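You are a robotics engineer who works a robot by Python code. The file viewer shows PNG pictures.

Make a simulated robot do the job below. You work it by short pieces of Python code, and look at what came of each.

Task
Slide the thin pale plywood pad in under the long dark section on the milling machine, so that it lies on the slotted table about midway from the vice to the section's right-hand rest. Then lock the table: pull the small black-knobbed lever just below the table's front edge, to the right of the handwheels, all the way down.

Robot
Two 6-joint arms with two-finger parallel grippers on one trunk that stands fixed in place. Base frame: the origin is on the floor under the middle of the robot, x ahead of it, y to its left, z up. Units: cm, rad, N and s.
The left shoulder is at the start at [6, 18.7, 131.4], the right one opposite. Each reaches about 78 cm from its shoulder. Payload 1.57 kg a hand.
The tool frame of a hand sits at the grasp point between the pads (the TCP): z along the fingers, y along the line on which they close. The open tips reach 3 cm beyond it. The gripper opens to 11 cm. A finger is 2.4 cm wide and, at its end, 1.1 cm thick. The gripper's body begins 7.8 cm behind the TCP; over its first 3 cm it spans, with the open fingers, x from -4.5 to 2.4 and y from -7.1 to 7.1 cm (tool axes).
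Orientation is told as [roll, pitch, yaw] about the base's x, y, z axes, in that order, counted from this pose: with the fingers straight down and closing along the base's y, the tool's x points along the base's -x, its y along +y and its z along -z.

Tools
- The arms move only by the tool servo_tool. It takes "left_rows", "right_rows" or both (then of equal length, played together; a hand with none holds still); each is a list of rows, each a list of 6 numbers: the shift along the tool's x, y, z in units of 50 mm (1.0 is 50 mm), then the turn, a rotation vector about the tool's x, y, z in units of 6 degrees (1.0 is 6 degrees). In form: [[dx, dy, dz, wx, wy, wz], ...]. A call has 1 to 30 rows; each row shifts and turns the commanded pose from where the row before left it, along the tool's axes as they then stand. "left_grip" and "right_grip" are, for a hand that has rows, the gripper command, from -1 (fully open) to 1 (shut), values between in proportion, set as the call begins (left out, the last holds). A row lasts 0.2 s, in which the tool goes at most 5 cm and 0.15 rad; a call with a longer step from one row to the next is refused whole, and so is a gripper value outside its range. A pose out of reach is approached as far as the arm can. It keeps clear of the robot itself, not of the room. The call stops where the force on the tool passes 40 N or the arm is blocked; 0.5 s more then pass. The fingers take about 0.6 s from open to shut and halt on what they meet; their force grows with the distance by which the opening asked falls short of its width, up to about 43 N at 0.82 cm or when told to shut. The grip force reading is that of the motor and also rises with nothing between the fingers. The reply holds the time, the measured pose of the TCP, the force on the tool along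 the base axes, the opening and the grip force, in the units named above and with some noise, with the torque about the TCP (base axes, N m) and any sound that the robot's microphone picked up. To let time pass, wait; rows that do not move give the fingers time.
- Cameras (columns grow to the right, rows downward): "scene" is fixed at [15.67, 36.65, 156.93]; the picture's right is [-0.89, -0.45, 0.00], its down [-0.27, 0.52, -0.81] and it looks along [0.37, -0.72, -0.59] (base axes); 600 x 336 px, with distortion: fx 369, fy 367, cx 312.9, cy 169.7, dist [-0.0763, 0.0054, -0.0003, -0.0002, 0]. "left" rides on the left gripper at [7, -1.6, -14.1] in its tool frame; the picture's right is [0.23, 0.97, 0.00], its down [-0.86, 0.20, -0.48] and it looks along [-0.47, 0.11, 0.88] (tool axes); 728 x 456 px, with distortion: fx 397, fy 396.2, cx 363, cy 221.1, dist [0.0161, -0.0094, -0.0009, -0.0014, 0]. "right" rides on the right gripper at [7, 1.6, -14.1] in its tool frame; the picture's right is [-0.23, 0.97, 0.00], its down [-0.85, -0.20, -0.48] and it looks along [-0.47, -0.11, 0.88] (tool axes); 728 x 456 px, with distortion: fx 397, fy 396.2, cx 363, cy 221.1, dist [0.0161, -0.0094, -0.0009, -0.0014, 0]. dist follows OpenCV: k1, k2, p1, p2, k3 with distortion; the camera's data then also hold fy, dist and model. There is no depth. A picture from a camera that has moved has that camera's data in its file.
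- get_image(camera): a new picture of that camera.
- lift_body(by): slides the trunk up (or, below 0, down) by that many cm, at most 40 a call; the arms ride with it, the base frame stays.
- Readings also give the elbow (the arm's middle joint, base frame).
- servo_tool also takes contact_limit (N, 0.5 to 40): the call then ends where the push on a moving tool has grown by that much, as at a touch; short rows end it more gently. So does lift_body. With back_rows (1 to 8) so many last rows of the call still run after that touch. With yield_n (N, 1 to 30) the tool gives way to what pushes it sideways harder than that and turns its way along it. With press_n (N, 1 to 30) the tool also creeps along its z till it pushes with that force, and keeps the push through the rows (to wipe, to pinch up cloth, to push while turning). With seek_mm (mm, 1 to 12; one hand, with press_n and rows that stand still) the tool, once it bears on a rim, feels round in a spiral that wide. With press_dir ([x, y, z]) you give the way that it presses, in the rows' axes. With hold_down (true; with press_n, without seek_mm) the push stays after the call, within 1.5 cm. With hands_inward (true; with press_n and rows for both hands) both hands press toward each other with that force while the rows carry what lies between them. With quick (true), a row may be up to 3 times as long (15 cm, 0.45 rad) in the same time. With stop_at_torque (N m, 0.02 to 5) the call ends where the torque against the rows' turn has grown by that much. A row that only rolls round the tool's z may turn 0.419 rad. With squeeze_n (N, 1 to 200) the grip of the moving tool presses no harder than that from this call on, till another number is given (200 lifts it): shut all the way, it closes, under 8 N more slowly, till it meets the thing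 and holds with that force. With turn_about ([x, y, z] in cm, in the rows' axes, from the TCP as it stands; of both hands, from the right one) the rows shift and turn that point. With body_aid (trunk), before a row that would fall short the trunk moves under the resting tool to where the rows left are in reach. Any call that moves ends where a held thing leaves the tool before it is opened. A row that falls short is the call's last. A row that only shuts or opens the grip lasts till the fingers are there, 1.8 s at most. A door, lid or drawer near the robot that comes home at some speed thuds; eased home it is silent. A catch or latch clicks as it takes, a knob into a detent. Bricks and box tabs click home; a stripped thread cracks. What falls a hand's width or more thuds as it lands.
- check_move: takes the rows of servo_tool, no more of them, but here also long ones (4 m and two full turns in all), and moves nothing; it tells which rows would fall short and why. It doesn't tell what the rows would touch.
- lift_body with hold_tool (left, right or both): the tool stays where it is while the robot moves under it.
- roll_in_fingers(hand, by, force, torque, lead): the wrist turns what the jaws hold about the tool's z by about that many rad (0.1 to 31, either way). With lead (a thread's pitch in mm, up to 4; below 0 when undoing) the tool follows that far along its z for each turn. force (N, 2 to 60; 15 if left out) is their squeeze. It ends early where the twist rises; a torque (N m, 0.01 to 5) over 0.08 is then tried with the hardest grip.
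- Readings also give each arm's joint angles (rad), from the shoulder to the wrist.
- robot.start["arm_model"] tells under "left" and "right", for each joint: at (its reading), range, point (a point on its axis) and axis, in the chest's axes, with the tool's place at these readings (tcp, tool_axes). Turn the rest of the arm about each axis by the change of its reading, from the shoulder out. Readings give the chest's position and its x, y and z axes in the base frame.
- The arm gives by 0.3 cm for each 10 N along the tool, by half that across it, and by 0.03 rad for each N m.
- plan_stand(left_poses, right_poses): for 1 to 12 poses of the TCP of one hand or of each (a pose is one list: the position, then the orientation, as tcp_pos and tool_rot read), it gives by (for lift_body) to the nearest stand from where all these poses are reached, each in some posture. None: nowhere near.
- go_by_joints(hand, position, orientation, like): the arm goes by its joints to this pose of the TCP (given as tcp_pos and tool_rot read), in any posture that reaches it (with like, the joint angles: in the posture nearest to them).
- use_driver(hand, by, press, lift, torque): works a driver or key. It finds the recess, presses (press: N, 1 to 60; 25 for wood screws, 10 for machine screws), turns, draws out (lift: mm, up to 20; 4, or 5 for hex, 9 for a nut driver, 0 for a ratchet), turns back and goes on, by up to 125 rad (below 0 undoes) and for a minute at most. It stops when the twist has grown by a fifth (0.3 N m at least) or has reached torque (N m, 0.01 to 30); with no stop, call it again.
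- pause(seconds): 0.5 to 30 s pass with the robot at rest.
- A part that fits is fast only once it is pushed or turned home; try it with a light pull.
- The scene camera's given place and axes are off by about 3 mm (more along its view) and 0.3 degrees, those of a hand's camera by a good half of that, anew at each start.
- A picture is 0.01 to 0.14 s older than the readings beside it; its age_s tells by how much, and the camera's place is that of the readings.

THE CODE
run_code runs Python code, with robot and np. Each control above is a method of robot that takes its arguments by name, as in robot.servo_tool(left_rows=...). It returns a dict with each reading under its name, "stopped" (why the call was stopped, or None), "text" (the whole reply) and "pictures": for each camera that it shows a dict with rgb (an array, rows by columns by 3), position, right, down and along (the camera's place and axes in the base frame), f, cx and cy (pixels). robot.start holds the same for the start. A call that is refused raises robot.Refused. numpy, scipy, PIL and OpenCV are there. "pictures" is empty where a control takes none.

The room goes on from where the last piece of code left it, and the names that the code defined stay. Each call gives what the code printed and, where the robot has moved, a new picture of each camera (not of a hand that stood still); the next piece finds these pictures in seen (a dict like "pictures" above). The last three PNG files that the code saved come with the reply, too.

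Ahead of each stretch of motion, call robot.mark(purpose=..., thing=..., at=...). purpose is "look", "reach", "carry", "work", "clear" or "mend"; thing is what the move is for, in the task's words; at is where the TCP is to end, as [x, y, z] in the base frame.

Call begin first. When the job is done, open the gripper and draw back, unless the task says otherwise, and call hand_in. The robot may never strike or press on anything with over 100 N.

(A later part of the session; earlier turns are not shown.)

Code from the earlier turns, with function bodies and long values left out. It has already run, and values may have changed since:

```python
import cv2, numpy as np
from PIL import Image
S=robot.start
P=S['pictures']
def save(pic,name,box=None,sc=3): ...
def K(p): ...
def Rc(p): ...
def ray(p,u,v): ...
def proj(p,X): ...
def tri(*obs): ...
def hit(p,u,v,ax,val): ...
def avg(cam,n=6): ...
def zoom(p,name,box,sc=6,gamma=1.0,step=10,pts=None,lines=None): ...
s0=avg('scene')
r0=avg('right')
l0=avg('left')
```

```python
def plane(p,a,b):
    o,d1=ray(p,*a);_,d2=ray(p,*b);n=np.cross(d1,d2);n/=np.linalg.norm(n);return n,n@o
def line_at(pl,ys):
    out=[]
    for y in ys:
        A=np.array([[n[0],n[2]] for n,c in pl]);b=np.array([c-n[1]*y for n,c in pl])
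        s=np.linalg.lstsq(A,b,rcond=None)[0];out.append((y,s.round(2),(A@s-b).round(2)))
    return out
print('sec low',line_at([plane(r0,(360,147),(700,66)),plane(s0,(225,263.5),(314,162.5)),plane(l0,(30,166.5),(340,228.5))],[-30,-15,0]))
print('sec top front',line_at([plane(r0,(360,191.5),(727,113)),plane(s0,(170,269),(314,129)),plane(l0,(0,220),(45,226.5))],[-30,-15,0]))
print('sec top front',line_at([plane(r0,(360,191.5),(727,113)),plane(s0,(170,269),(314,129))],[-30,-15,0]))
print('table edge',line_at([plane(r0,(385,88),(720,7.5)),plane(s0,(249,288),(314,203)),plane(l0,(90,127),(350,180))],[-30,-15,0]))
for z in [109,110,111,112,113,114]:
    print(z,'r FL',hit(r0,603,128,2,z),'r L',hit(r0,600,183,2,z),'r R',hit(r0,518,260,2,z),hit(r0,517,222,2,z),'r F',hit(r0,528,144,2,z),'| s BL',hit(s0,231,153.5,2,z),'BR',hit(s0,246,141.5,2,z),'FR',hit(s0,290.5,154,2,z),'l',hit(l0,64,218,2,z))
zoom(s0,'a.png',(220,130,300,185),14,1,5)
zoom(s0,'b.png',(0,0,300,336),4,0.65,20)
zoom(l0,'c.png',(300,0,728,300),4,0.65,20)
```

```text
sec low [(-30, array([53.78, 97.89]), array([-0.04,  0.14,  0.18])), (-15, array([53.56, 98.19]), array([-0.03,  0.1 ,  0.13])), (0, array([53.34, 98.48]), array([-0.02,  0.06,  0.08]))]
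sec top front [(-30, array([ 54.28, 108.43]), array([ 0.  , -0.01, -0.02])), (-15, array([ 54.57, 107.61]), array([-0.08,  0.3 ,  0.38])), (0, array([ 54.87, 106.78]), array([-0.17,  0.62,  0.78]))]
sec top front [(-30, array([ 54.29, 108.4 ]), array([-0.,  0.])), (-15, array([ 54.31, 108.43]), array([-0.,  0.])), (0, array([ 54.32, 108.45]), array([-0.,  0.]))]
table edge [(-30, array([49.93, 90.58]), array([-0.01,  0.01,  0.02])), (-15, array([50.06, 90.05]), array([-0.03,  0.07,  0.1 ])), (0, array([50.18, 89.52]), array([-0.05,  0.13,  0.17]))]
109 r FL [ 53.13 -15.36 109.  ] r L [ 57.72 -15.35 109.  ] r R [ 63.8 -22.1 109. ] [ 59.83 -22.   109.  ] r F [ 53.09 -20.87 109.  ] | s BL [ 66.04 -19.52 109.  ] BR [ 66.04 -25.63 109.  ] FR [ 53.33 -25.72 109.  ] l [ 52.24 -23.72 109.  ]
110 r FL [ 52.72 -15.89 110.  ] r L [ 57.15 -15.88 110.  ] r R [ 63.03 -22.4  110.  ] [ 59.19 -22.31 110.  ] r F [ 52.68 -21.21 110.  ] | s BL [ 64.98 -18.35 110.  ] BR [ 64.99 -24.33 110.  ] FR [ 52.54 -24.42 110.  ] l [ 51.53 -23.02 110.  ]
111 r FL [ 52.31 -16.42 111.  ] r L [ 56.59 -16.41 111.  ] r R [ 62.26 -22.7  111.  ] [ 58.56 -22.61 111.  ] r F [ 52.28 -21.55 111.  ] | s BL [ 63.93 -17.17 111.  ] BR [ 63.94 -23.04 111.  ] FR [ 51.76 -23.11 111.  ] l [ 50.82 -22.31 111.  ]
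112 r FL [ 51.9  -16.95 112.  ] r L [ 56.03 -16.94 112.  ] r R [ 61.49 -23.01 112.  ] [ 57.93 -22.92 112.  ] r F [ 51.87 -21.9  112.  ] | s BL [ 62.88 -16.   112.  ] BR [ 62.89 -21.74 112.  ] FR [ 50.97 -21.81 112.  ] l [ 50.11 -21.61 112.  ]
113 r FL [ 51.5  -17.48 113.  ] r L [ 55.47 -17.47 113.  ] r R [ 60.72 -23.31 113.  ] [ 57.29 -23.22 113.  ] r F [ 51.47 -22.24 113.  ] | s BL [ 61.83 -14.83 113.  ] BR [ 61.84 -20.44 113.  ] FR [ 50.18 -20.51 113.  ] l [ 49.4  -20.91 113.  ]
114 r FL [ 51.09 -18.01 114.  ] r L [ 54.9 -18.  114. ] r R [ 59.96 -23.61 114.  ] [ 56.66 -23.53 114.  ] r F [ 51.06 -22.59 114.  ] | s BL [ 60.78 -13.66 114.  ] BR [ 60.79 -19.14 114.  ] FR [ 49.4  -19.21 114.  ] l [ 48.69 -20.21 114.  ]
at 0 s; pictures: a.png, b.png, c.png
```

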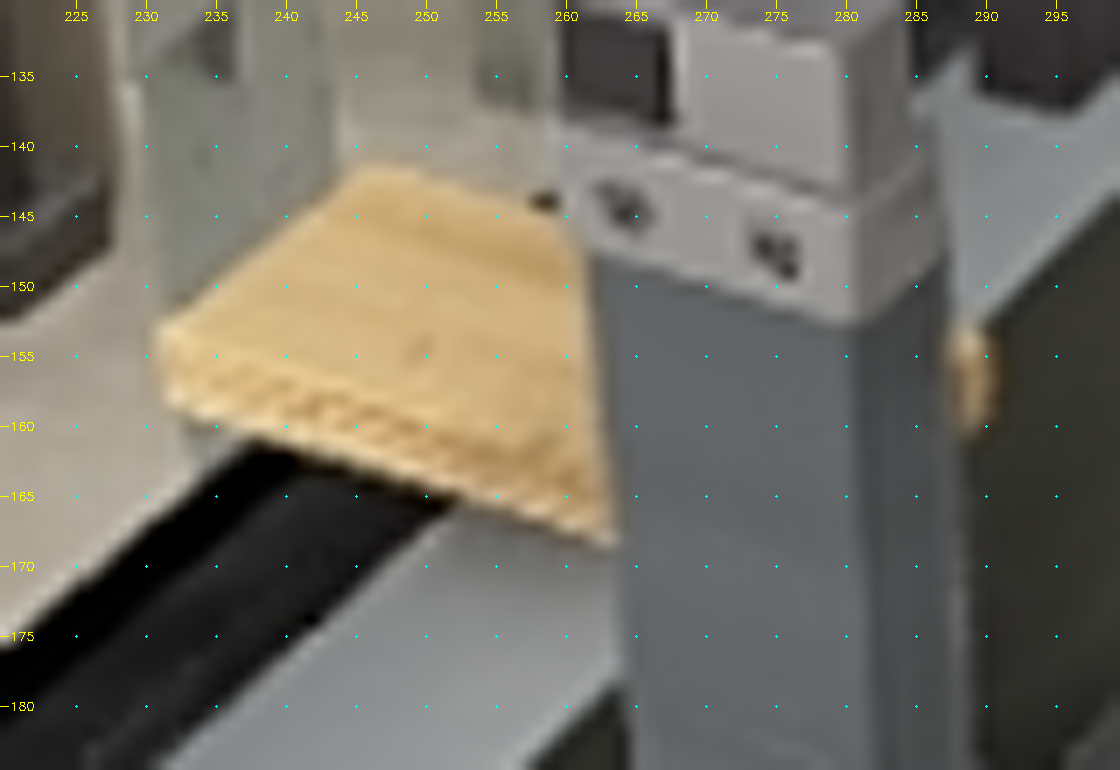

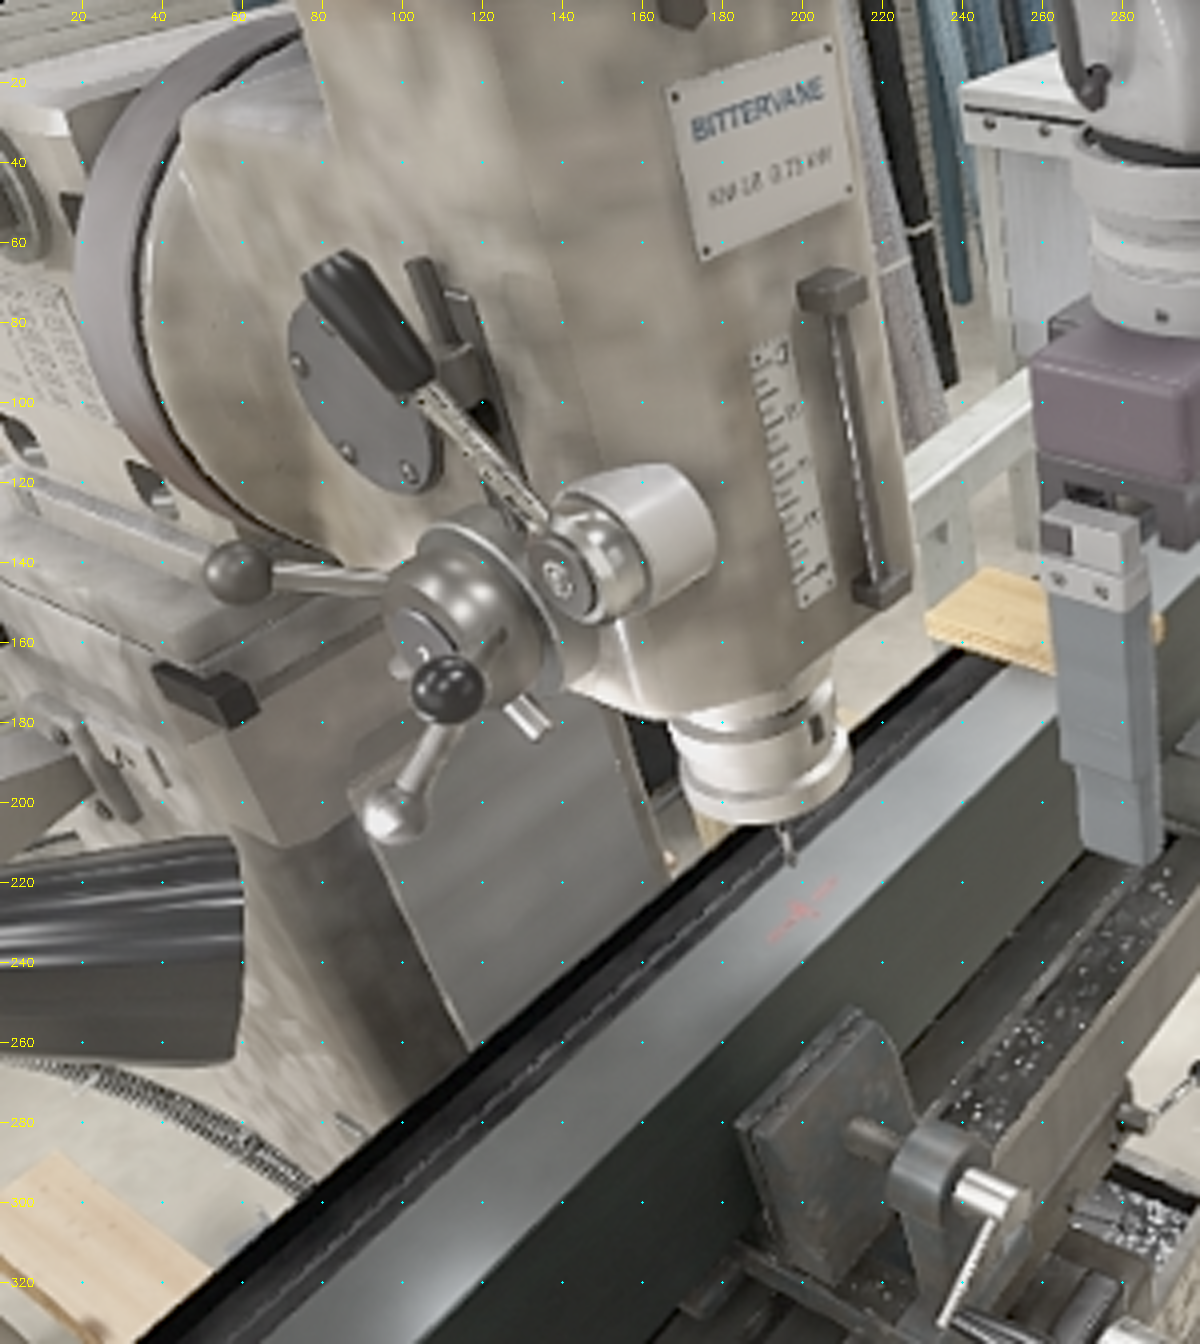

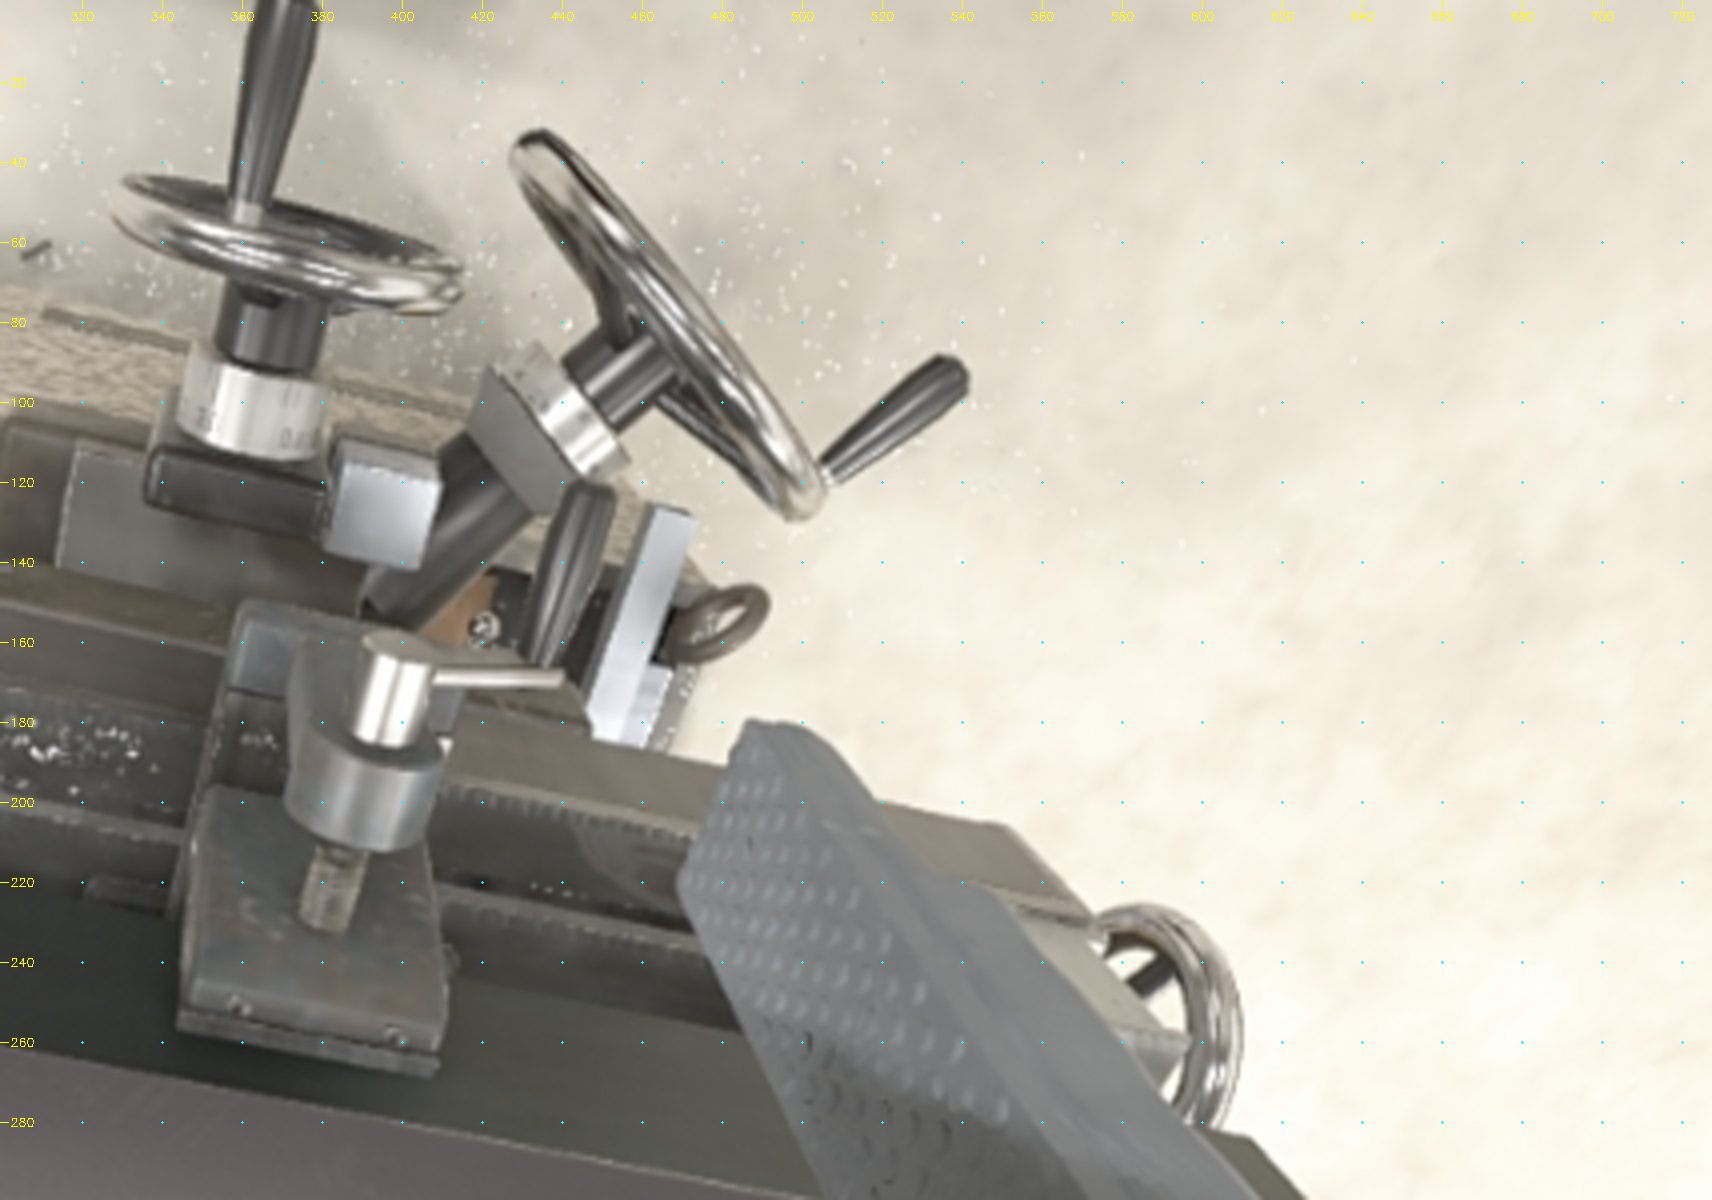

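```python
from scipy.spatial.transform import Rotation as Rot, Slerp
from scipy.optimize import least_squares
print('vice jaw top right',tri((s0,213.5,251.5),(l0,344,256)))
print('vice jaw top left',tri((s0,183.5,280.5),(l0,408.5,268)))
print('vice screw end',tri((s0,254,302),(l0,399,162)))
print('wheel right rim',tri((s0,316,327),(l0,333,52)))
print('cross',hit(s0,199.5,227,2,110.2))
R0=np.diag([-1.,1,-1])
def Rt(rpy): return Rot.from_euler('xyz',rpy).as_matrix()@R0
def rpy_of(R): return Rot.from_matrix(R@R0.T).as_euler('xyz')
AM=S['arm_model'];CH=np.array(S['chest position'])
def fk(h,q,dz=0):
    m=AM[h];R=np.eye(3);t=np.zeros(3);pts=[]
    for i in range(7):
        p=np.array(m['point'][i]);a=np.array(m['axis'][i])
        pts.append(R@p+t)
        Ri=Rot.from_rotvec(a*(q[i]-m['at'][i])).as_matrix()
        t=t+R@(p-Ri@p);R=R@Ri
    off=CH+np.array([0.2,0,dz])
    return R@np.array(m['tcp'])+t+off,R@np.array(m['tool_axes']).T,np.array(pts)+off
def ik(h,p,R,q0,dz=0):
    idx=[0,1,3,4,5,6]
    def f(x):
        q=np.zeros(7);q[idx]=x;a,b,_=fk(h,q,dz)
        return np.r_[a-p,30*Rot.from_matrix(b@R.T).as_rotvec()]
    s=least_squares(f,np.array(q0)[idx]);q=np.zeros(7);q[idx]=s.x
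    rg=np.array(AM[h]['range']);mg=np.minimum(q-rg[:,0],rg[:,1]-q)[idx].min()
    return q,np.linalg.norm(s.fun),mg
np.set_printoptions(precision=2,suppress=True,linewidth=160)
for dz in [0,-10,-20]:
  for th in [40,50,60]:
    q=np.array(AM['right']['at'])
    for nm,p in [('pick',[52,-19.6,113]),('front',[40,-11,97]),('place',[52,-10.5,95]),('lever',[45,-16,84])]:
        q,e,mg=ik('right',np.array(p),Rt([0,-np.radians(th),0]),np.r_[q[:4],0,q[5],0],dz)
        pts=fk('right',q,dz)[2]
        print(dz,th,nm,q,round(e,2),round(mg,2),'elbow',pts[3],'wrist',pts[5])
```

```text
vice jaw top right (array([ 52.71,   4.31, 105.38]), [0.1, 0.1])
vice jaw top left (array([ 52.75,  12.02, 105.55]), [0.07, 0.07])
vice screw end (array([ 41.51,   8.05, 101.94]), [0.02, 0.02])
wheel right rim (array([34.25, -1.9 , 84.57]), [0.27, 0.27])
cross [ 55.1    3.94 110.2 ]
0 40 pick [ 0.03  0.56  0.    2.21 -0.05 -0.32  0.03] 0.0 0.36 elbow [ 24.06 -19.26 153.77] wrist [ 36.38 -19.6  131.62]
0 40 front [-0.41  1.16  0.    2.42  0.29 -1.11  0.19] 0.0 -0.15 elbow [ 31.36  -7.97 139.81] wrist [ 24.38 -11.   115.62]
0 40 place [-0.27  1.19  0.    1.94  0.27 -0.69 -0.  ] 0.0 0.27 elbow [ 32.9  -11.42 138.72] wrist [ 36.38 -10.5  113.62]
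0 40 lever [-0.12  1.59  0.    1.89  0.09 -1.03  0.05] 0.0 -0.07 elbow [ 34.41 -15.36 127.46] wrist [ 29.38 -16.   102.62]
0 50 pick [ 0.03  0.62  0.    2.33 -0.04 -0.68  0.01] 0.0 0.23 elbow [ 25.36 -19.35 152.67] wrist [ 33.39 -19.6  128.62]
0 50 front [-0.47  1.32  0.    2.42  0.36 -1.42  0.26] 0.0 -0.46 elbow [ 31.45  -5.79 135.31] wrist [ 21.39 -10.99 112.62]
0 50 place [-0.3   1.29  0.    1.98  0.27 -0.99  0.05] 0.0 -0.03 elbow [ 33.25 -10.51 135.98] wrist [ 33.39 -10.5  110.62]
0 50 lever [-0.14  1.72  0.    1.85  0.11 -1.29  0.06] 0.0 -0.33 elbow [ 33.64 -14.95 123.9 ] wrist [ 26.39 -16.    99.62]
0 60 pick [ 0.03  0.73  0.    2.41 -0.03 -1.05  0.  ] 0.0 -0.09 elbow [ 27.7  -19.47 150.3 ] wrist [ 30.96 -19.6  125.15]
0 60 front [-0.55  1.48  0.    2.36  0.47 -1.67  0.35] 0.0 -0.71 elbow [ 30.64  -3.81 130.48] wrist [ 18.96 -10.99 109.16]
0 60 place [-0.32  1.42  0.    1.96  0.29 -1.27  0.08] 0.0 -0.31 elbow [ 33.36  -9.66 132.38] wrist [ 30.96 -10.5  107.16]
0 60 lever [-0.16  1.86  0.    1.76  0.14 -1.51  0.07] 0.0 -0.55 elbow [ 32.26 -14.64 120.07] wrist [ 23.96 -16.    96.16]
-10 40 pick [ 0.03  0.27  0.    2.13  0.39  0.05 -0.41] 0.0 0.44 elbow [ 16.98 -19.08 147.93] wrist [ 36.38 -19.6  131.62]
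-10 40 front [-0.4   0.7   0.    2.62  0.34 -0.86  0.09] 0.0 -0.05 elbow [ 25.41 -10.52 140.95] wrist [ 24.38 -11.   115.62]
-10 40 place [-0.27  0.85  0.    2.12  0.34 -0.53 -0.09] 0.0 0.43 elbow [ 28.86 -12.54 137.75] wrist [ 36.38 -10.5  113.62]
-10 40 lever [-0.12  1.24  0.    2.22  0.09 -1.01  0.05] 0.0 -0.05 elbow [ 33.98 -15.41 127.55] wrist [ 29.38 -16.   102.62]
-10 50 pick [ 0.03  0.27  0.    2.3  -0.08 -0.3   0.06] 0.0 0.27 elbow [ 16.97 -19.11 147.94] wrist [ 33.39 -19.6  128.62]
-10 50 front [-0.47  0.88  0.    2.67  0.38 -1.25  0.19] 0.0 -0.29 elbow [ 27.54  -7.8  137.01] wrist [ 21.39 -11.   112.62]
-10 50 place [-0.3   0.93  0.    2.2   0.3  -0.86 -0.  ] 0.0 0.1 elbow [ 29.91 -11.53 135.72] wrist [ 33.39 -10.5  110.62]
-10 50 lever [-0.14  1.37  0.    2.23  0.11 -1.33  0.06] 0.0 -0.37 elbow [ 34.51 -14.83 123.62] wrist [ 26.39 -16.    99.62]
-10 60 pick [ 0.03  0.33  0.    2.43 -0.04 -0.67  0.02] 0.0 0.14 elbow [ 18.52 -19.19 147.25] wrist [ 30.96 -19.6  125.15]
-10 60 front [-0.55  1.09  0.    2.67  0.47 -1.59  0.31] 0.0 -0.63 elbow [ 29.03  -4.81 131.59] wrist [ 18.96 -10.99 109.16]
-10 60 place [-0.32  1.06  0.    2.23  0.3  -1.18  0.05] 0.0 -0.22 elbow [ 31.22 -10.37 132.51] wrist [ 30.96 -10.5  107.16]
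-10 60 lever [-0.16  1.53  0.    2.18  0.14 -1.61  0.09] 0.0 -0.65 elbow [ 34.44 -14.3  119.18] wrist [ 23.96 -16.    96.16]
-20 40 pick [ 0.03  0.1   0.    1.92  0.04  0.43 -0.06] 0.0 0.41 elbow [ 12.26 -18.96 139.4 ] wrist [ 36.38 -19.6  131.62]
-20 40 front [-0.4   0.21  0.    2.63  0.65 -0.43 -0.28] 0.0 -0.06 elbow [ 14.49 -15.2  138.58] wrist [ 24.38 -11.   115.62]
-20 40 place [-0.27  0.52  0.    2.15  0.69 -0.27 -0.47] 0.0 0.41 elbow [ 22.51 -14.28 134.5 ] wrist [ 36.38 -10.5  113.62]
-20 40 lever [-0.12  0.84  0.    2.44  0.1  -0.83  0.02] 0.0 0.13 elbow [ 29.38 -15.97 127.97] wrist [ 29.38 -16.   102.62]
-20 50 pick [ 0.03  0.04  0.    2.12  0.2   0.12 -0.22] 0.0 0.36 elbow [ 10.6  -18.92 139.71] wrist [ 33.39 -19.6  128.62]
-20 50 front [-0.47  0.31  0.    2.75  0.5  -0.81 -0.04] 0.0 -0.19 elbow [ 16.77 -13.32 137.45] wrist [ 21.39 -11.   112.62]
-20 50 place [-0.3   0.56  0.    2.29  0.41 -0.6  -0.15] 0.0 0.28 elbow [ 23.35 -13.53 133.71] wrist [ 33.39 -10.5  110.62]
-20 50 lever [-0.14  0.98  0.    2.5   0.11 -1.2   0.05] 0.0 -0.24 elbow [ 31.44 -15.26 124.46] wrist [ 26.39 -16.    99.62]
-20 60 pick [ 0.03  0.03  0.    2.29 -0.13 -0.22  0.11] 0.0 0.28 elbow [ 10.25 -18.92 139.77] wrist [ 30.96 -19.6  125.16]
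-20 60 front [-0.55  0.52  0.    2.83  0.5  -1.23  0.12] 0.0 -0.27 elbow [ 20.71  -9.89 134.43] wrist [ 18.96 -11.   109.16]
-20 60 place [-0.32  0.66  0.    2.37  0.35 -0.95 -0.04] 0.0 0.01 elbow [ 25.25 -12.38 131.79] wrist [ 30.96 -10.5  107.15]
-20 60 lever [-0.16  1.16  0.    2.5   0.14 -1.56  0.08] 0.0 -0.6 elbow [ 33.29 -14.49 119.69] wrist [ 23.96 -16.    96.16]
at 0 s; pictures: none, as the robot has not moved
```

```python
from scipy.interpolate import PchipInterpolator
last=dict(S)
def pose(h,r=None):
    r=r or last
    return np.array(r[h+'_tcp_pos'],float),Rt(r[h+'_tool_rot'])
def to_rows(ps,Rs):
    rows=[]
    for i in range(len(ps)-1):
        d=Rs[i].T@(np.array(ps[i+1])-np.array(ps[i]))/5
        w=Rot.from_matrix(Rs[i].T@Rs[i+1]).as_rotvec()/np.radians(6)
        rows.append([float(x) for x in np.r_[d,w]])
    return rows
def path(start,wps,n=None,v=2.5,ease=True):
    ps=np.array([start[0]]+[w[0] for w in wps],float);Rs=Rot.from_matrix([start[1]]+[w[1] for w in wps])
    seg=[max(np.linalg.norm(ps[i+1]-ps[i]),(Rs[i].inv()*Rs[i+1]).magnitude()*33,1e-3) for i in range(len(ps)-1)]
    s=np.r_[0,np.cumsum(seg)]
    if n is None: n=int(np.ceil(s[-1]/v))+1
    t=np.linspace(0,1,n+1)
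    if ease: t=0.35*t+0.65*(3*t**2-2*t**3)
    t=np.clip(t*s[-1],0,s[-1])
    return PchipInterpolator(s,ps)(t),Slerp(s,Rs)(t).as_matrix()
def show(r):
    global last
    last=r;print(r['text'])
TH=np.radians(35);RG=Rt([0,-TH,0])
w=[([48.6,-19.6,118.3],RG),([52,-19.6,113.4],RG),([51,-19,115.5],RG),([40.5,-14,114],RG),([40.5,-11,98],RG),([51.5,-10.8,96],RG)]
p,R=pose('right')
print(robot.check_move(right_rows=to_rows([p]+[a for a,b in w],[R]+[b for a,b in w]))['text'])
q=np.array(AM['right']['at'])
for a,b in w:
    q,e,mg=ik('right',np.array(a),b,np.r_[q[:4],0,q[5],0]);pts=fk('right',q)[2];print(a,q,round(mg,2),pts[3],pts[5])
print('sec rear',hit(s0,238,161.5,2,110.2),hit(s0,170,214,2,110.2),'strip rear',hit(s0,252,166,2,110.2),hit(r0,500,217,2,110.2),'front',hit(s0,262,179,2,110.2),hit(r0,610,138,2,110.2),'rear r',hit(r0,700,226,2,110.2))
print('slot',hit(r0,500,97,2,92.2),hit(r0,500,104,2,92.2),'edge',hit(r0,500,61,2,92.2),hit(s0,280,248,2,92.2),hit(l0,300,170,2,92.2),'slot2',hit(s0,240,247,2,92.2))
print('vice base',hit(r0,716,35,2,92.2),hit(l0,348,195,2,92.2),'lug',hit(l0,321,221,2,92.2),hit(l0,321,221,2,93.5))
print(proj(s0,[[52,-12,113],[52,-12,122],[47,-12,130],[42,-14,138]]))
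```

```text
right hand would fall short: row 1, 2, 3, 4, 5, 6 (row 1: the arm can't take that pose from this posture; short by 0.6 cm and 0.035 rad; another posture of the arm reaches the last pose; with body_aid the robot looks for a place from which the rows are in reach)
[48.6, -19.6, 118.3] [ 0.03  0.32  0.    2.25 -0.47 -0.04  0.45] 0.32 [ 18.14 -19.12 157.43] [ 34.67 -19.59 138.21]
[52, -19.6, 113.4] [ 0.02  0.54  0.    2.13 -0.11 -0.14  0.09] 0.44 [ 23.6  -19.22 154.13] [ 38.07 -19.6  133.31]
[51, -19, 115.5] [ 0.01  0.45  0.    2.17 -0.05 -0.09  0.04] 0.4 [ 21.63 -18.89 155.52] [ 37.07 -19.   135.41]
[40.5, -14, 114] [-0.23  0.31  0.    2.6   0.36 -0.38 -0.14] -0.03 [ 17.6  -16.08 157.53] [ 26.57 -14.   133.91]
[40.5, -11, 98] [-0.37  1.04  0.    2.41  0.26 -0.9   0.14] 0.06 [ 30.7   -9.38 142.87] [ 26.57 -11.   117.91]
[51.5, -10.8, 96] [-0.25  1.12  0.    1.94  0.28 -0.54 -0.04] 0.42 [ 32.45 -12.08 140.71] [ 37.57 -10.8  115.91]
sec rear [ 61.35 -16.17 110.2 ] [ 62.38   3.86 110.2 ] strip rear [ 57.54 -16.15 110.2 ] [ 58.28 -23.68 110.2 ] front [ 52.96 -13.17 110.2 ] [ 53.52 -15.46 110.2 ] rear r [ 62.87  -7.85 110.2 ]
slot [ 53.59 -17.99  92.2 ] [ 54.38 -18.04  92.2 ] edge [ 49.74 -17.74  92.2 ] [ 48.94 -11.92  92.2 ] [48.95 -3.22 92.2 ] slot2 [57.4 -7.9 92.2]
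vice base [52.4   4.66 92.2 ] [51.16  4.01 92.2 ] lug [56.2   1.01 92.2 ] [55.48  1.   93.5 ]
[[261.68 172.42]
 [257.81 133.89]
 [278.36  99.98]
 [309.71  54.73]]
at 0 s; pictures: scene
```

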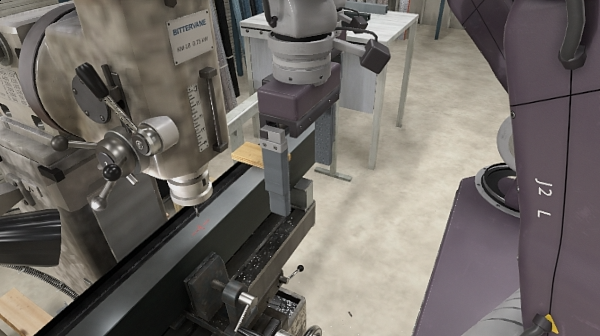

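```python
def jpath(h,q0,q1,n,start,end):
    t=np.linspace(0,1,n+1);t=0.35*t+0.65*(3*t**2-2*t**3)
    F=[fk(h,q0+(q1-q0)*a) for a in t]
    e0=start[0]-F[0][0];e1=end[0]-F[-1][0]
    r0_=Rot.from_matrix(start[1]@F[0][1].T).as_rotvec();r1_=Rot.from_matrix(end[1]@F[-1][1].T).as_rotvec()
    ps=[f[0]+e0*(1-a)+e1*a for f,a in zip(F,t)]
    Rs=[(Rot.from_rotvec(r0_*(1-a)+r1_*a)*Rot.from_matrix(f[1])).as_matrix() for f,a in zip(F,t)]
    return ps,Rs
pre=np.array([48.9,-19.6,117.6]);Rpre=Rt([0,-TH,-0.019])
q0=np.array(AM['right']['at']);q1,e,mg=ik('right',pre,Rpre,[0.03,0.32,0,2.25,0,-0.05,0]);print(q1,e)
q1[6]+=q1[4];q1[4]=0
ps,Rs=jpath('right',q0,q1,10,pose('right'),(pre,Rpre))
for a,b in zip(ps,Rs): print(a,rpy_of(b))
R27=Rt([0,-np.radians(27),0])
w=[([52,-19.6,113.4],RG),([50,-19.3,116],RG),([44,-18,116],Rt([0,-np.radians(31),0])),([40,-15,112],R27),([40,-13,105],R27),([40.5,-11,99],R27),([46,-10.8,97],RG),([51.5,-10.8,96],RG)]
rows=to_rows(ps+[a for a,b in w],Rs+[b for a,b in w])
print(robot.check_move(right_rows=rows)['text'])
q=q1
for a,b in w:
    q,e,mg=ik('right',np.array(a),b,np.r_[q[:4],0,q[5],0]);pts=fk('right',q)[2];print(a,q,round(mg,2),pts[3],pts[5])
lp,lR=path(pose('left'),[([31,12,137],Rt([0,0,0]))],n=10)
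lrows=to_rows(lp,lR)
print(robot.check_move(right_rows=rows,left_rows=lrows+[[0]*6]*len(w))['text'])
print(ik('left',lp[-1],lR[-1],AM['left']['at']))
```

```text
[ 0.02  0.34  0.    2.24 -0.   -0.05  0.  ] 1.6677519393737707e-10
[ 47.88 -32.62 124.31] [ 0.  0. -0.]
[ 48.39 -32.04 123.64] [-0.01 -0.03 -0.  ]
[ 49.09 -31.07 122.64] [-0.02 -0.08 -0.  ]
[ 49.82 -29.76 121.48] [-0.04 -0.14 -0.  ]
[ 50.4  -28.18 120.32] [-0.05 -0.22 -0.  ]
[ 50.71 -26.42 119.29] [-0.05 -0.3  -0.  ]
[ 50.69 -24.61 118.5 ] [-0.05 -0.38 -0.  ]
[ 50.38 -22.91 117.97] [-0.04 -0.46 -0.01]
[ 49.87 -21.43 117.7 ] [-0.03 -0.53 -0.01]
[ 49.31 -20.3  117.6 ] [-0.01 -0.58 -0.01]
[ 48.9 -19.6 117.6] [-0.   -0.61 -0.02]
every row is in reach
[52, -19.6, 113.4] [ 0.02  0.54  0.    2.13 -0.11 -0.14  0.09] 0.44 [ 23.6  -19.22 154.13] [ 38.07 -19.6  133.31]
[50, -19.3, 116] [ 0.02  0.42  0.    2.21 -0.11 -0.09  0.09] 0.36 [ 20.71 -19.03 156.08] [ 36.07 -19.3  135.91]
[44, -18, 116] [-0.03  0.28  0.    2.4   0.2  -0.08 -0.17] 0.17 [ 17.26 -18.43 157.81] [ 31.49 -18.   136.83]
[40, -15, 112] [-0.17  0.36  0.    2.51  0.38 -0.2  -0.22] 0.06 [ 19.02 -16.63 156.92] [ 28.97 -15.   133.65]
[40, -13, 105] [-0.25  0.66  0.    2.48  0.25 -0.47  0.  ] 0.09 [ 25.68 -13.81 151.78] [ 28.97 -13.   126.65]
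[40.5, -11, 99] [-0.32  0.92  0.    2.36  0.26 -0.6   0.08] 0.21 [ 29.54 -10.94 146.01] [ 29.47 -11.   120.65]
[46, -10.8, 97] [-0.3   1.06  0.    2.19  0.26 -0.72  0.05] 0.24 [ 31.51 -10.93 142.26] [ 32.07 -10.8  116.91]
[51.5, -10.8, 96] [-0.25  1.12  0.    1.94  0.28 -0.54 -0.04] 0.42 [ 32.45 -12.08 140.71] [ 37.57 -10.8  115.91]
every row is in reach
(array([-0.26, -0.1 ,  0.  ,  1.75, -0.  ,  1.49,  0.26]), np.float64(5.044064650784488e-15), np.float64(0.21444201407508595))
at 0 s; pictures: scene
```

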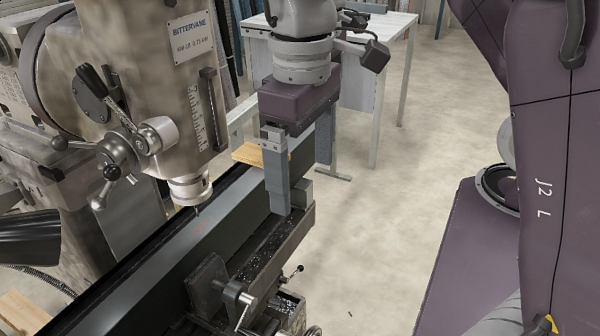

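```python
for dy in [1,2,4,6,10]:
    w2=w[:4]+[([a[0],a[1]+dy,a[2]],b) for a,b in w[4:]]
    print(dy,robot.check_move(right_rows=to_rows(ps+[a for a,b in w2],Rs+[b for a,b in w2]))['text'])
```

```text
1 every row is in reach
2 right hand would fall short: row 16, 17, 18 (row 16: the arm would meet the other arm; short by 0.5 cm and 0.0 rad; another posture of the arm reaches the last pose; with body_aid the robot looks for a place from which the rows are in reach)
4 right hand would fall short: row 16, 17, 18 (row 16: the arm would meet the other arm; short by 2.1 cm and 0.0 rad; the last pose is in reach with the trunk moved by -30.0 cm; with body_aid the robot looks for a place from which the rows are in reach)
6 right hand would fall short: row 16, 17, 18 (row 16: the arm would meet the other arm; short by 3.5 cm and 0.0 rad; the last pose is in reach with the trunk moved by -35.0 cm; with body_aid the robot looks for a place from which the rows are in reach)
10 right hand would fall short: row 15, 16, 17, 18 (row 15: the arm would meet the other arm; short by 5.0 cm and 0.0 rad; the last pose is in reach with the trunk moved by -55.0 cm; with body_aid the robot looks for a place from which the rows are in reach)
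at 0 s; pictures: scene
```

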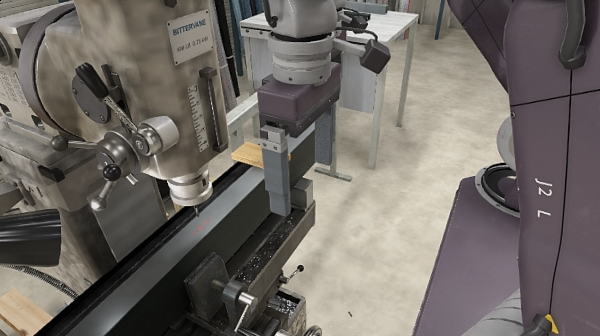

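```python
robot.mark(purpose='reach',thing='plywood pad',at=[52,-19.6,113.4])
show(robot.servo_tool(right_rows=to_rows(ps,Rs),right_grip=-0.64))
cmd=(pre,Rpre)
r1=avg('right');s1=avg('scene')
def box(x0,x1,y0,y1,z0,z1):
    L=[]
    for z in (z0,z1):
        c=[[x0,y0,z],[x1,y0,z],[x1,y1,z],[x0,y1,z]]
        L+=[(c[i],c[(i+1)%4]) for i in range(4)]
    return L
zoom(r1,'a.png',(200,60,560,330),5,0.9,20,lines=box(51.8,63.6,-22.6,-16.7,110.2,111.4))
```

```text
time: 3.2
left_tcp_pos: [34.41, 2.37, 129.82]
left_tool_rot: [0.002, 0.003, -0.001]
left_ft_force: [-0.5, 0.1, -0.2]
left_moment: [0.0, 0.02, 0.01]
left_grip_width: 11.01
left_grasp_force: 0.1
left_joint angles: [-0.525, 0.161, 0.0, 1.745, 0.0, 1.237, 0.525]
left_elbow: [12.62, 14.6, 158.92]
right_tcp_pos: [48.87, -19.44, 117.71]
right_tool_rot: [-0.004, -0.61, -0.019]
right_ft_force: [-0.3, 1.1, 0.7]
right_moment: [-0.01, 0.02, -0.02]
right_grip_width: 8.98
right_grasp_force: 0.1
right_joint angles: [0.012, 0.339, 0.0, 2.246, 0.133, -0.056, -0.127]
right_elbow: [18.51, -18.73, 157.33]
right joints allow a turn about the tool's z of: [3.316, -3.316]
trunk travel left (down, up): [-84.2, 14.8]
chest position: [0.03, -0.13, 131.25]
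chest axes: [[1.0, 0.0, -0.0009], [0.0, 1.0, 0.0004], [0.0009, -0.0004, 1.0]]
at 3 s; pictures: scene, right, a.png
```

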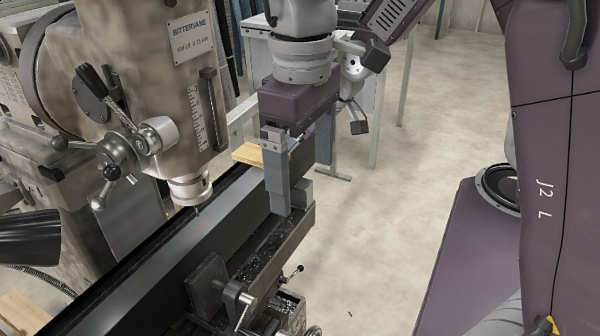

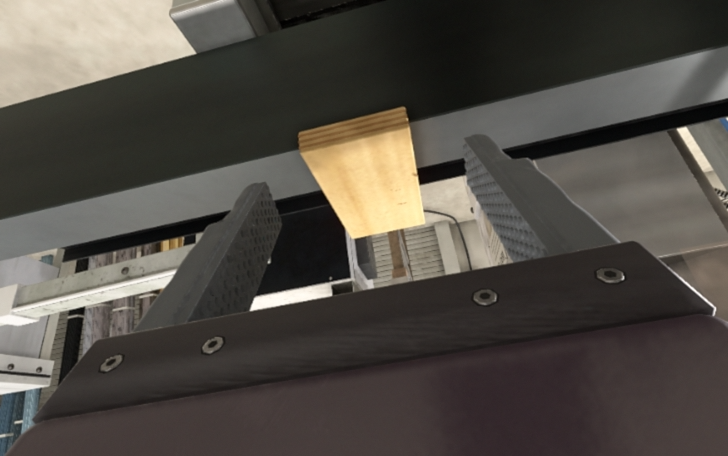

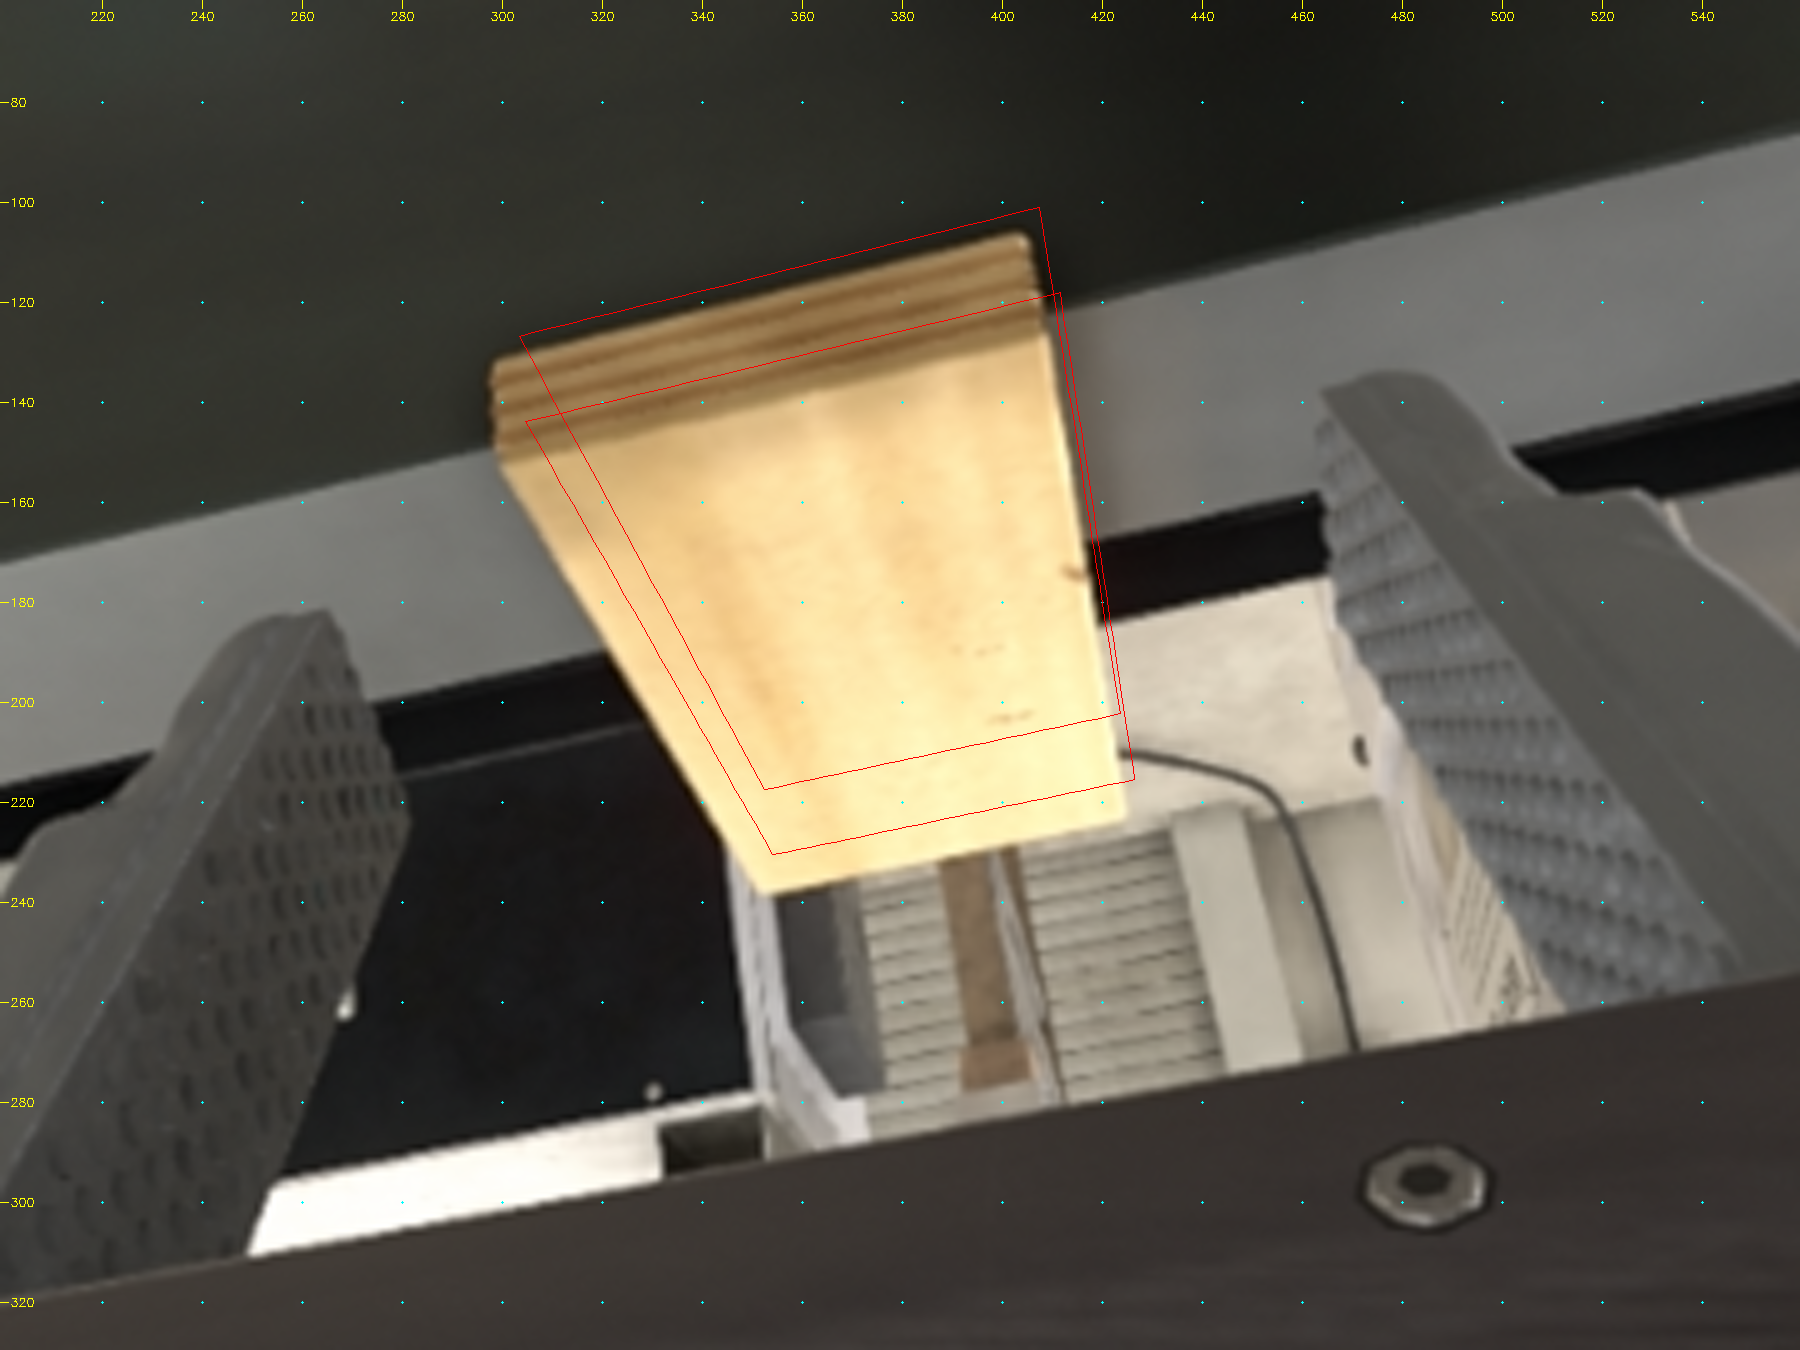

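```python
print('FL top',tri((r0,603.3,128),(r1,409,125.5)))
print('FL bot',tri((r0,595,121.8),(r1,405,105.3)))
print('FR top',tri((s0,290.5,154),(r1,299,152.5),(l0,64,218)))
print('BL top',tri((s0,231,153.5),(r1,425,223.2)))
print('BR top',tri((s0,246,141.5),(r1,351.5,239)))
for z in [111.3,111.6,111.9,112.2]:
    print(z,[hit(r1,u,v,2,z) for u,v in [(409,125.5),(299,152.5),(425,223.2),(351.5,239)]])
pl=[plane(r0,(360,191.5),(727,113)),plane(r1,(200,172),(559,86))]
print('sec top front',line_at(pl,[-30,-20,-10]))
p,R=pose('right')
for zz in [2.6,3]:
  print(proj(r1,[p+R@np.array([a,b,zz]) for b in (-4.49,4.49) for a in (1.2,-1.2)]))
zoom(r1,'a.png',(130,0,430,110),6,0.55,20)
```

```text
FL top (array([ 51.97, -16.86, 111.76]), [0.06, 0.06])
FL bot (array([ 51.87, -16.81, 110.48]), [0.09, 0.09])
FR top (array([ 51.17, -22.48, 111.61]), [0.18, 0.71, 0.71])
BL top (array([ 63.64, -16.82, 111.68]), [0.33, 0.33])
BR top (array([ 63.74, -22.79, 111.64]), [0.39, 0.39])
111.3 [array([ 52.47, -16.89, 111.3 ]), array([ 52.53, -23.19, 111.3 ]), array([ 65.19, -16.91, 111.3 ]), array([ 65.32, -23.22, 111.3 ])]
111.6 [array([ 52.1, -16.9, 111.6]), array([ 52.16, -23.07, 111.6 ]), array([ 64.54, -16.92, 111.6 ]), array([ 64.67, -23.1 , 111.6 ])]
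111.9 [array([ 51.73, -16.92, 111.9 ]), array([ 51.78, -22.94, 111.9 ]), array([ 63.9 , -16.94, 111.9 ]), array([ 64.03, -22.98, 111.9 ])]
112.2 [array([ 51.35, -16.93, 112.2 ]), array([ 51.41, -22.82, 112.2 ]), array([ 63.25, -16.95, 112.2 ]), array([ 63.38, -22.86, 112.2 ])]
sec top front [(-30, array([ 53.49, 110.23]), array([-0., -0.])), (-20, array([ 53.51, 110.23]), array([-0., -0.])), (-10, array([ 53.52, 110.23]), array([-0., -0.]))]
[[262.08 179.25]
 [279.42 224.27]
 [460.54 135.23]
 [466.42 185.43]]
[[264.02 175.9 ]
 [280.94 220.3 ]
 [458.59 132.57]
 [464.47 181.99]]
at 3 s; pictures: a.png
```

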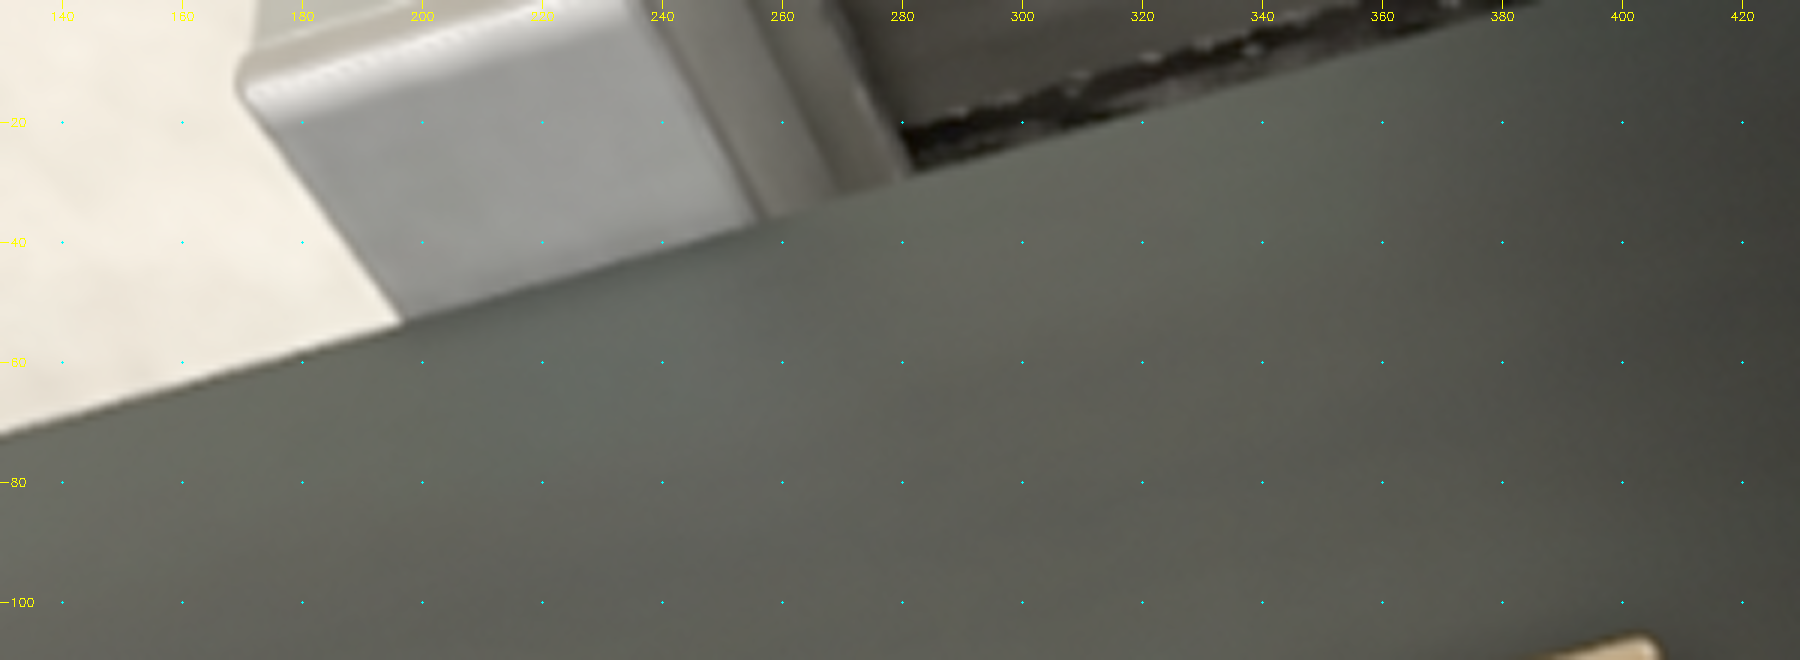

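```python
def cur(h='right',n=5):
    rs=[robot.get_image(camera=h) for i in range(n)]
    if h+'_tcp_pos' in rs[0]:
        return np.mean([r[h+'_tcp_pos'] for r in rs],0),Rot.from_matrix([Rt(r[h+'_tool_rot']) for r in rs]).mean().as_matrix()
    R=pose(h)[1]
    return np.mean([r['pictures'][h]['position'] for r in rs],0)-R@np.array([7,1.6,-14.1]),R
c=cur();print(c[0],rpy_of(c[1]))
g=np.array([52.15,-19.92,113.45]);Rg=Rt([0,-TH,-0.005])
ps,Rs=path(c,[(g,Rg)],n=5)
robot.mark(purpose='reach',thing='plywood pad',at=list(g))
r=robot.servo_tool(right_rows=to_rows(ps,Rs));print(r['stopped'],r['right_tcp_pos'],r['right_ft_force'])
if r['stopped'] is None and np.linalg.norm(r['right_ft_force'])<5:
    r=robot.servo_tool(right_rows=[[0]*6],right_grip=1,squeeze_n=30)
show(r)
r2=avg('right')
zoom(r2,'a.png',(200,100,560,370),5,0.9,20)
```

```text
[ 48.91 -19.47 117.74] [-0.   -0.61 -0.02]
None [51.92, -19.91, 113.51] [-1.1, 0.4, -0.7]
time: 6.6
left_tcp_pos: [34.41, 2.38, 129.82]
left_tool_rot: [0.002, 0.003, -0.001]
left_ft_force: [-0.3, 0.0, 0.0]
left_mean force: [0.13, -0.02, -0.07]
left_moment: [0.06, 0.01, -0.02]
left_grip_width: 11.01
left_grasp_force: 0.0
left_joint angles: [-0.525, 0.161, 0.0, 1.745, 0.0, 1.237, 0.525]
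left_elbow: [12.62, 14.6, 158.92]
right_tcp_pos: [51.96, -19.89, 113.53]
right_tool_rot: [0.006, -0.609, -0.009]
right_ft_force: [0.8, -1.1, 2.2]
right_mean force: [-0.26, -0.01, 1.14]
right_moment: [0.0, -0.07, -0.04]
right_grip_width: 5.88
right_grasp_force: 25.0
right_joint angles: [0.037, 0.536, 0.0, 2.128, -0.157, -0.134, 0.133]
right_elbow: [23.57, -19.56, 154.41]
right joints allow a turn about the tool's z of: [2.967, -3.142]
trunk travel left (down, up): [-84.2, 14.8]
chest position: [0.13, -0.17, 131.34]
chest axes: [[1.0, 0.0, -0.0009], [0.0, 1.0, 0.0003], [0.0009, -0.0003, 1.0]]
at 7 s; pictures: scene, right, a.png
```

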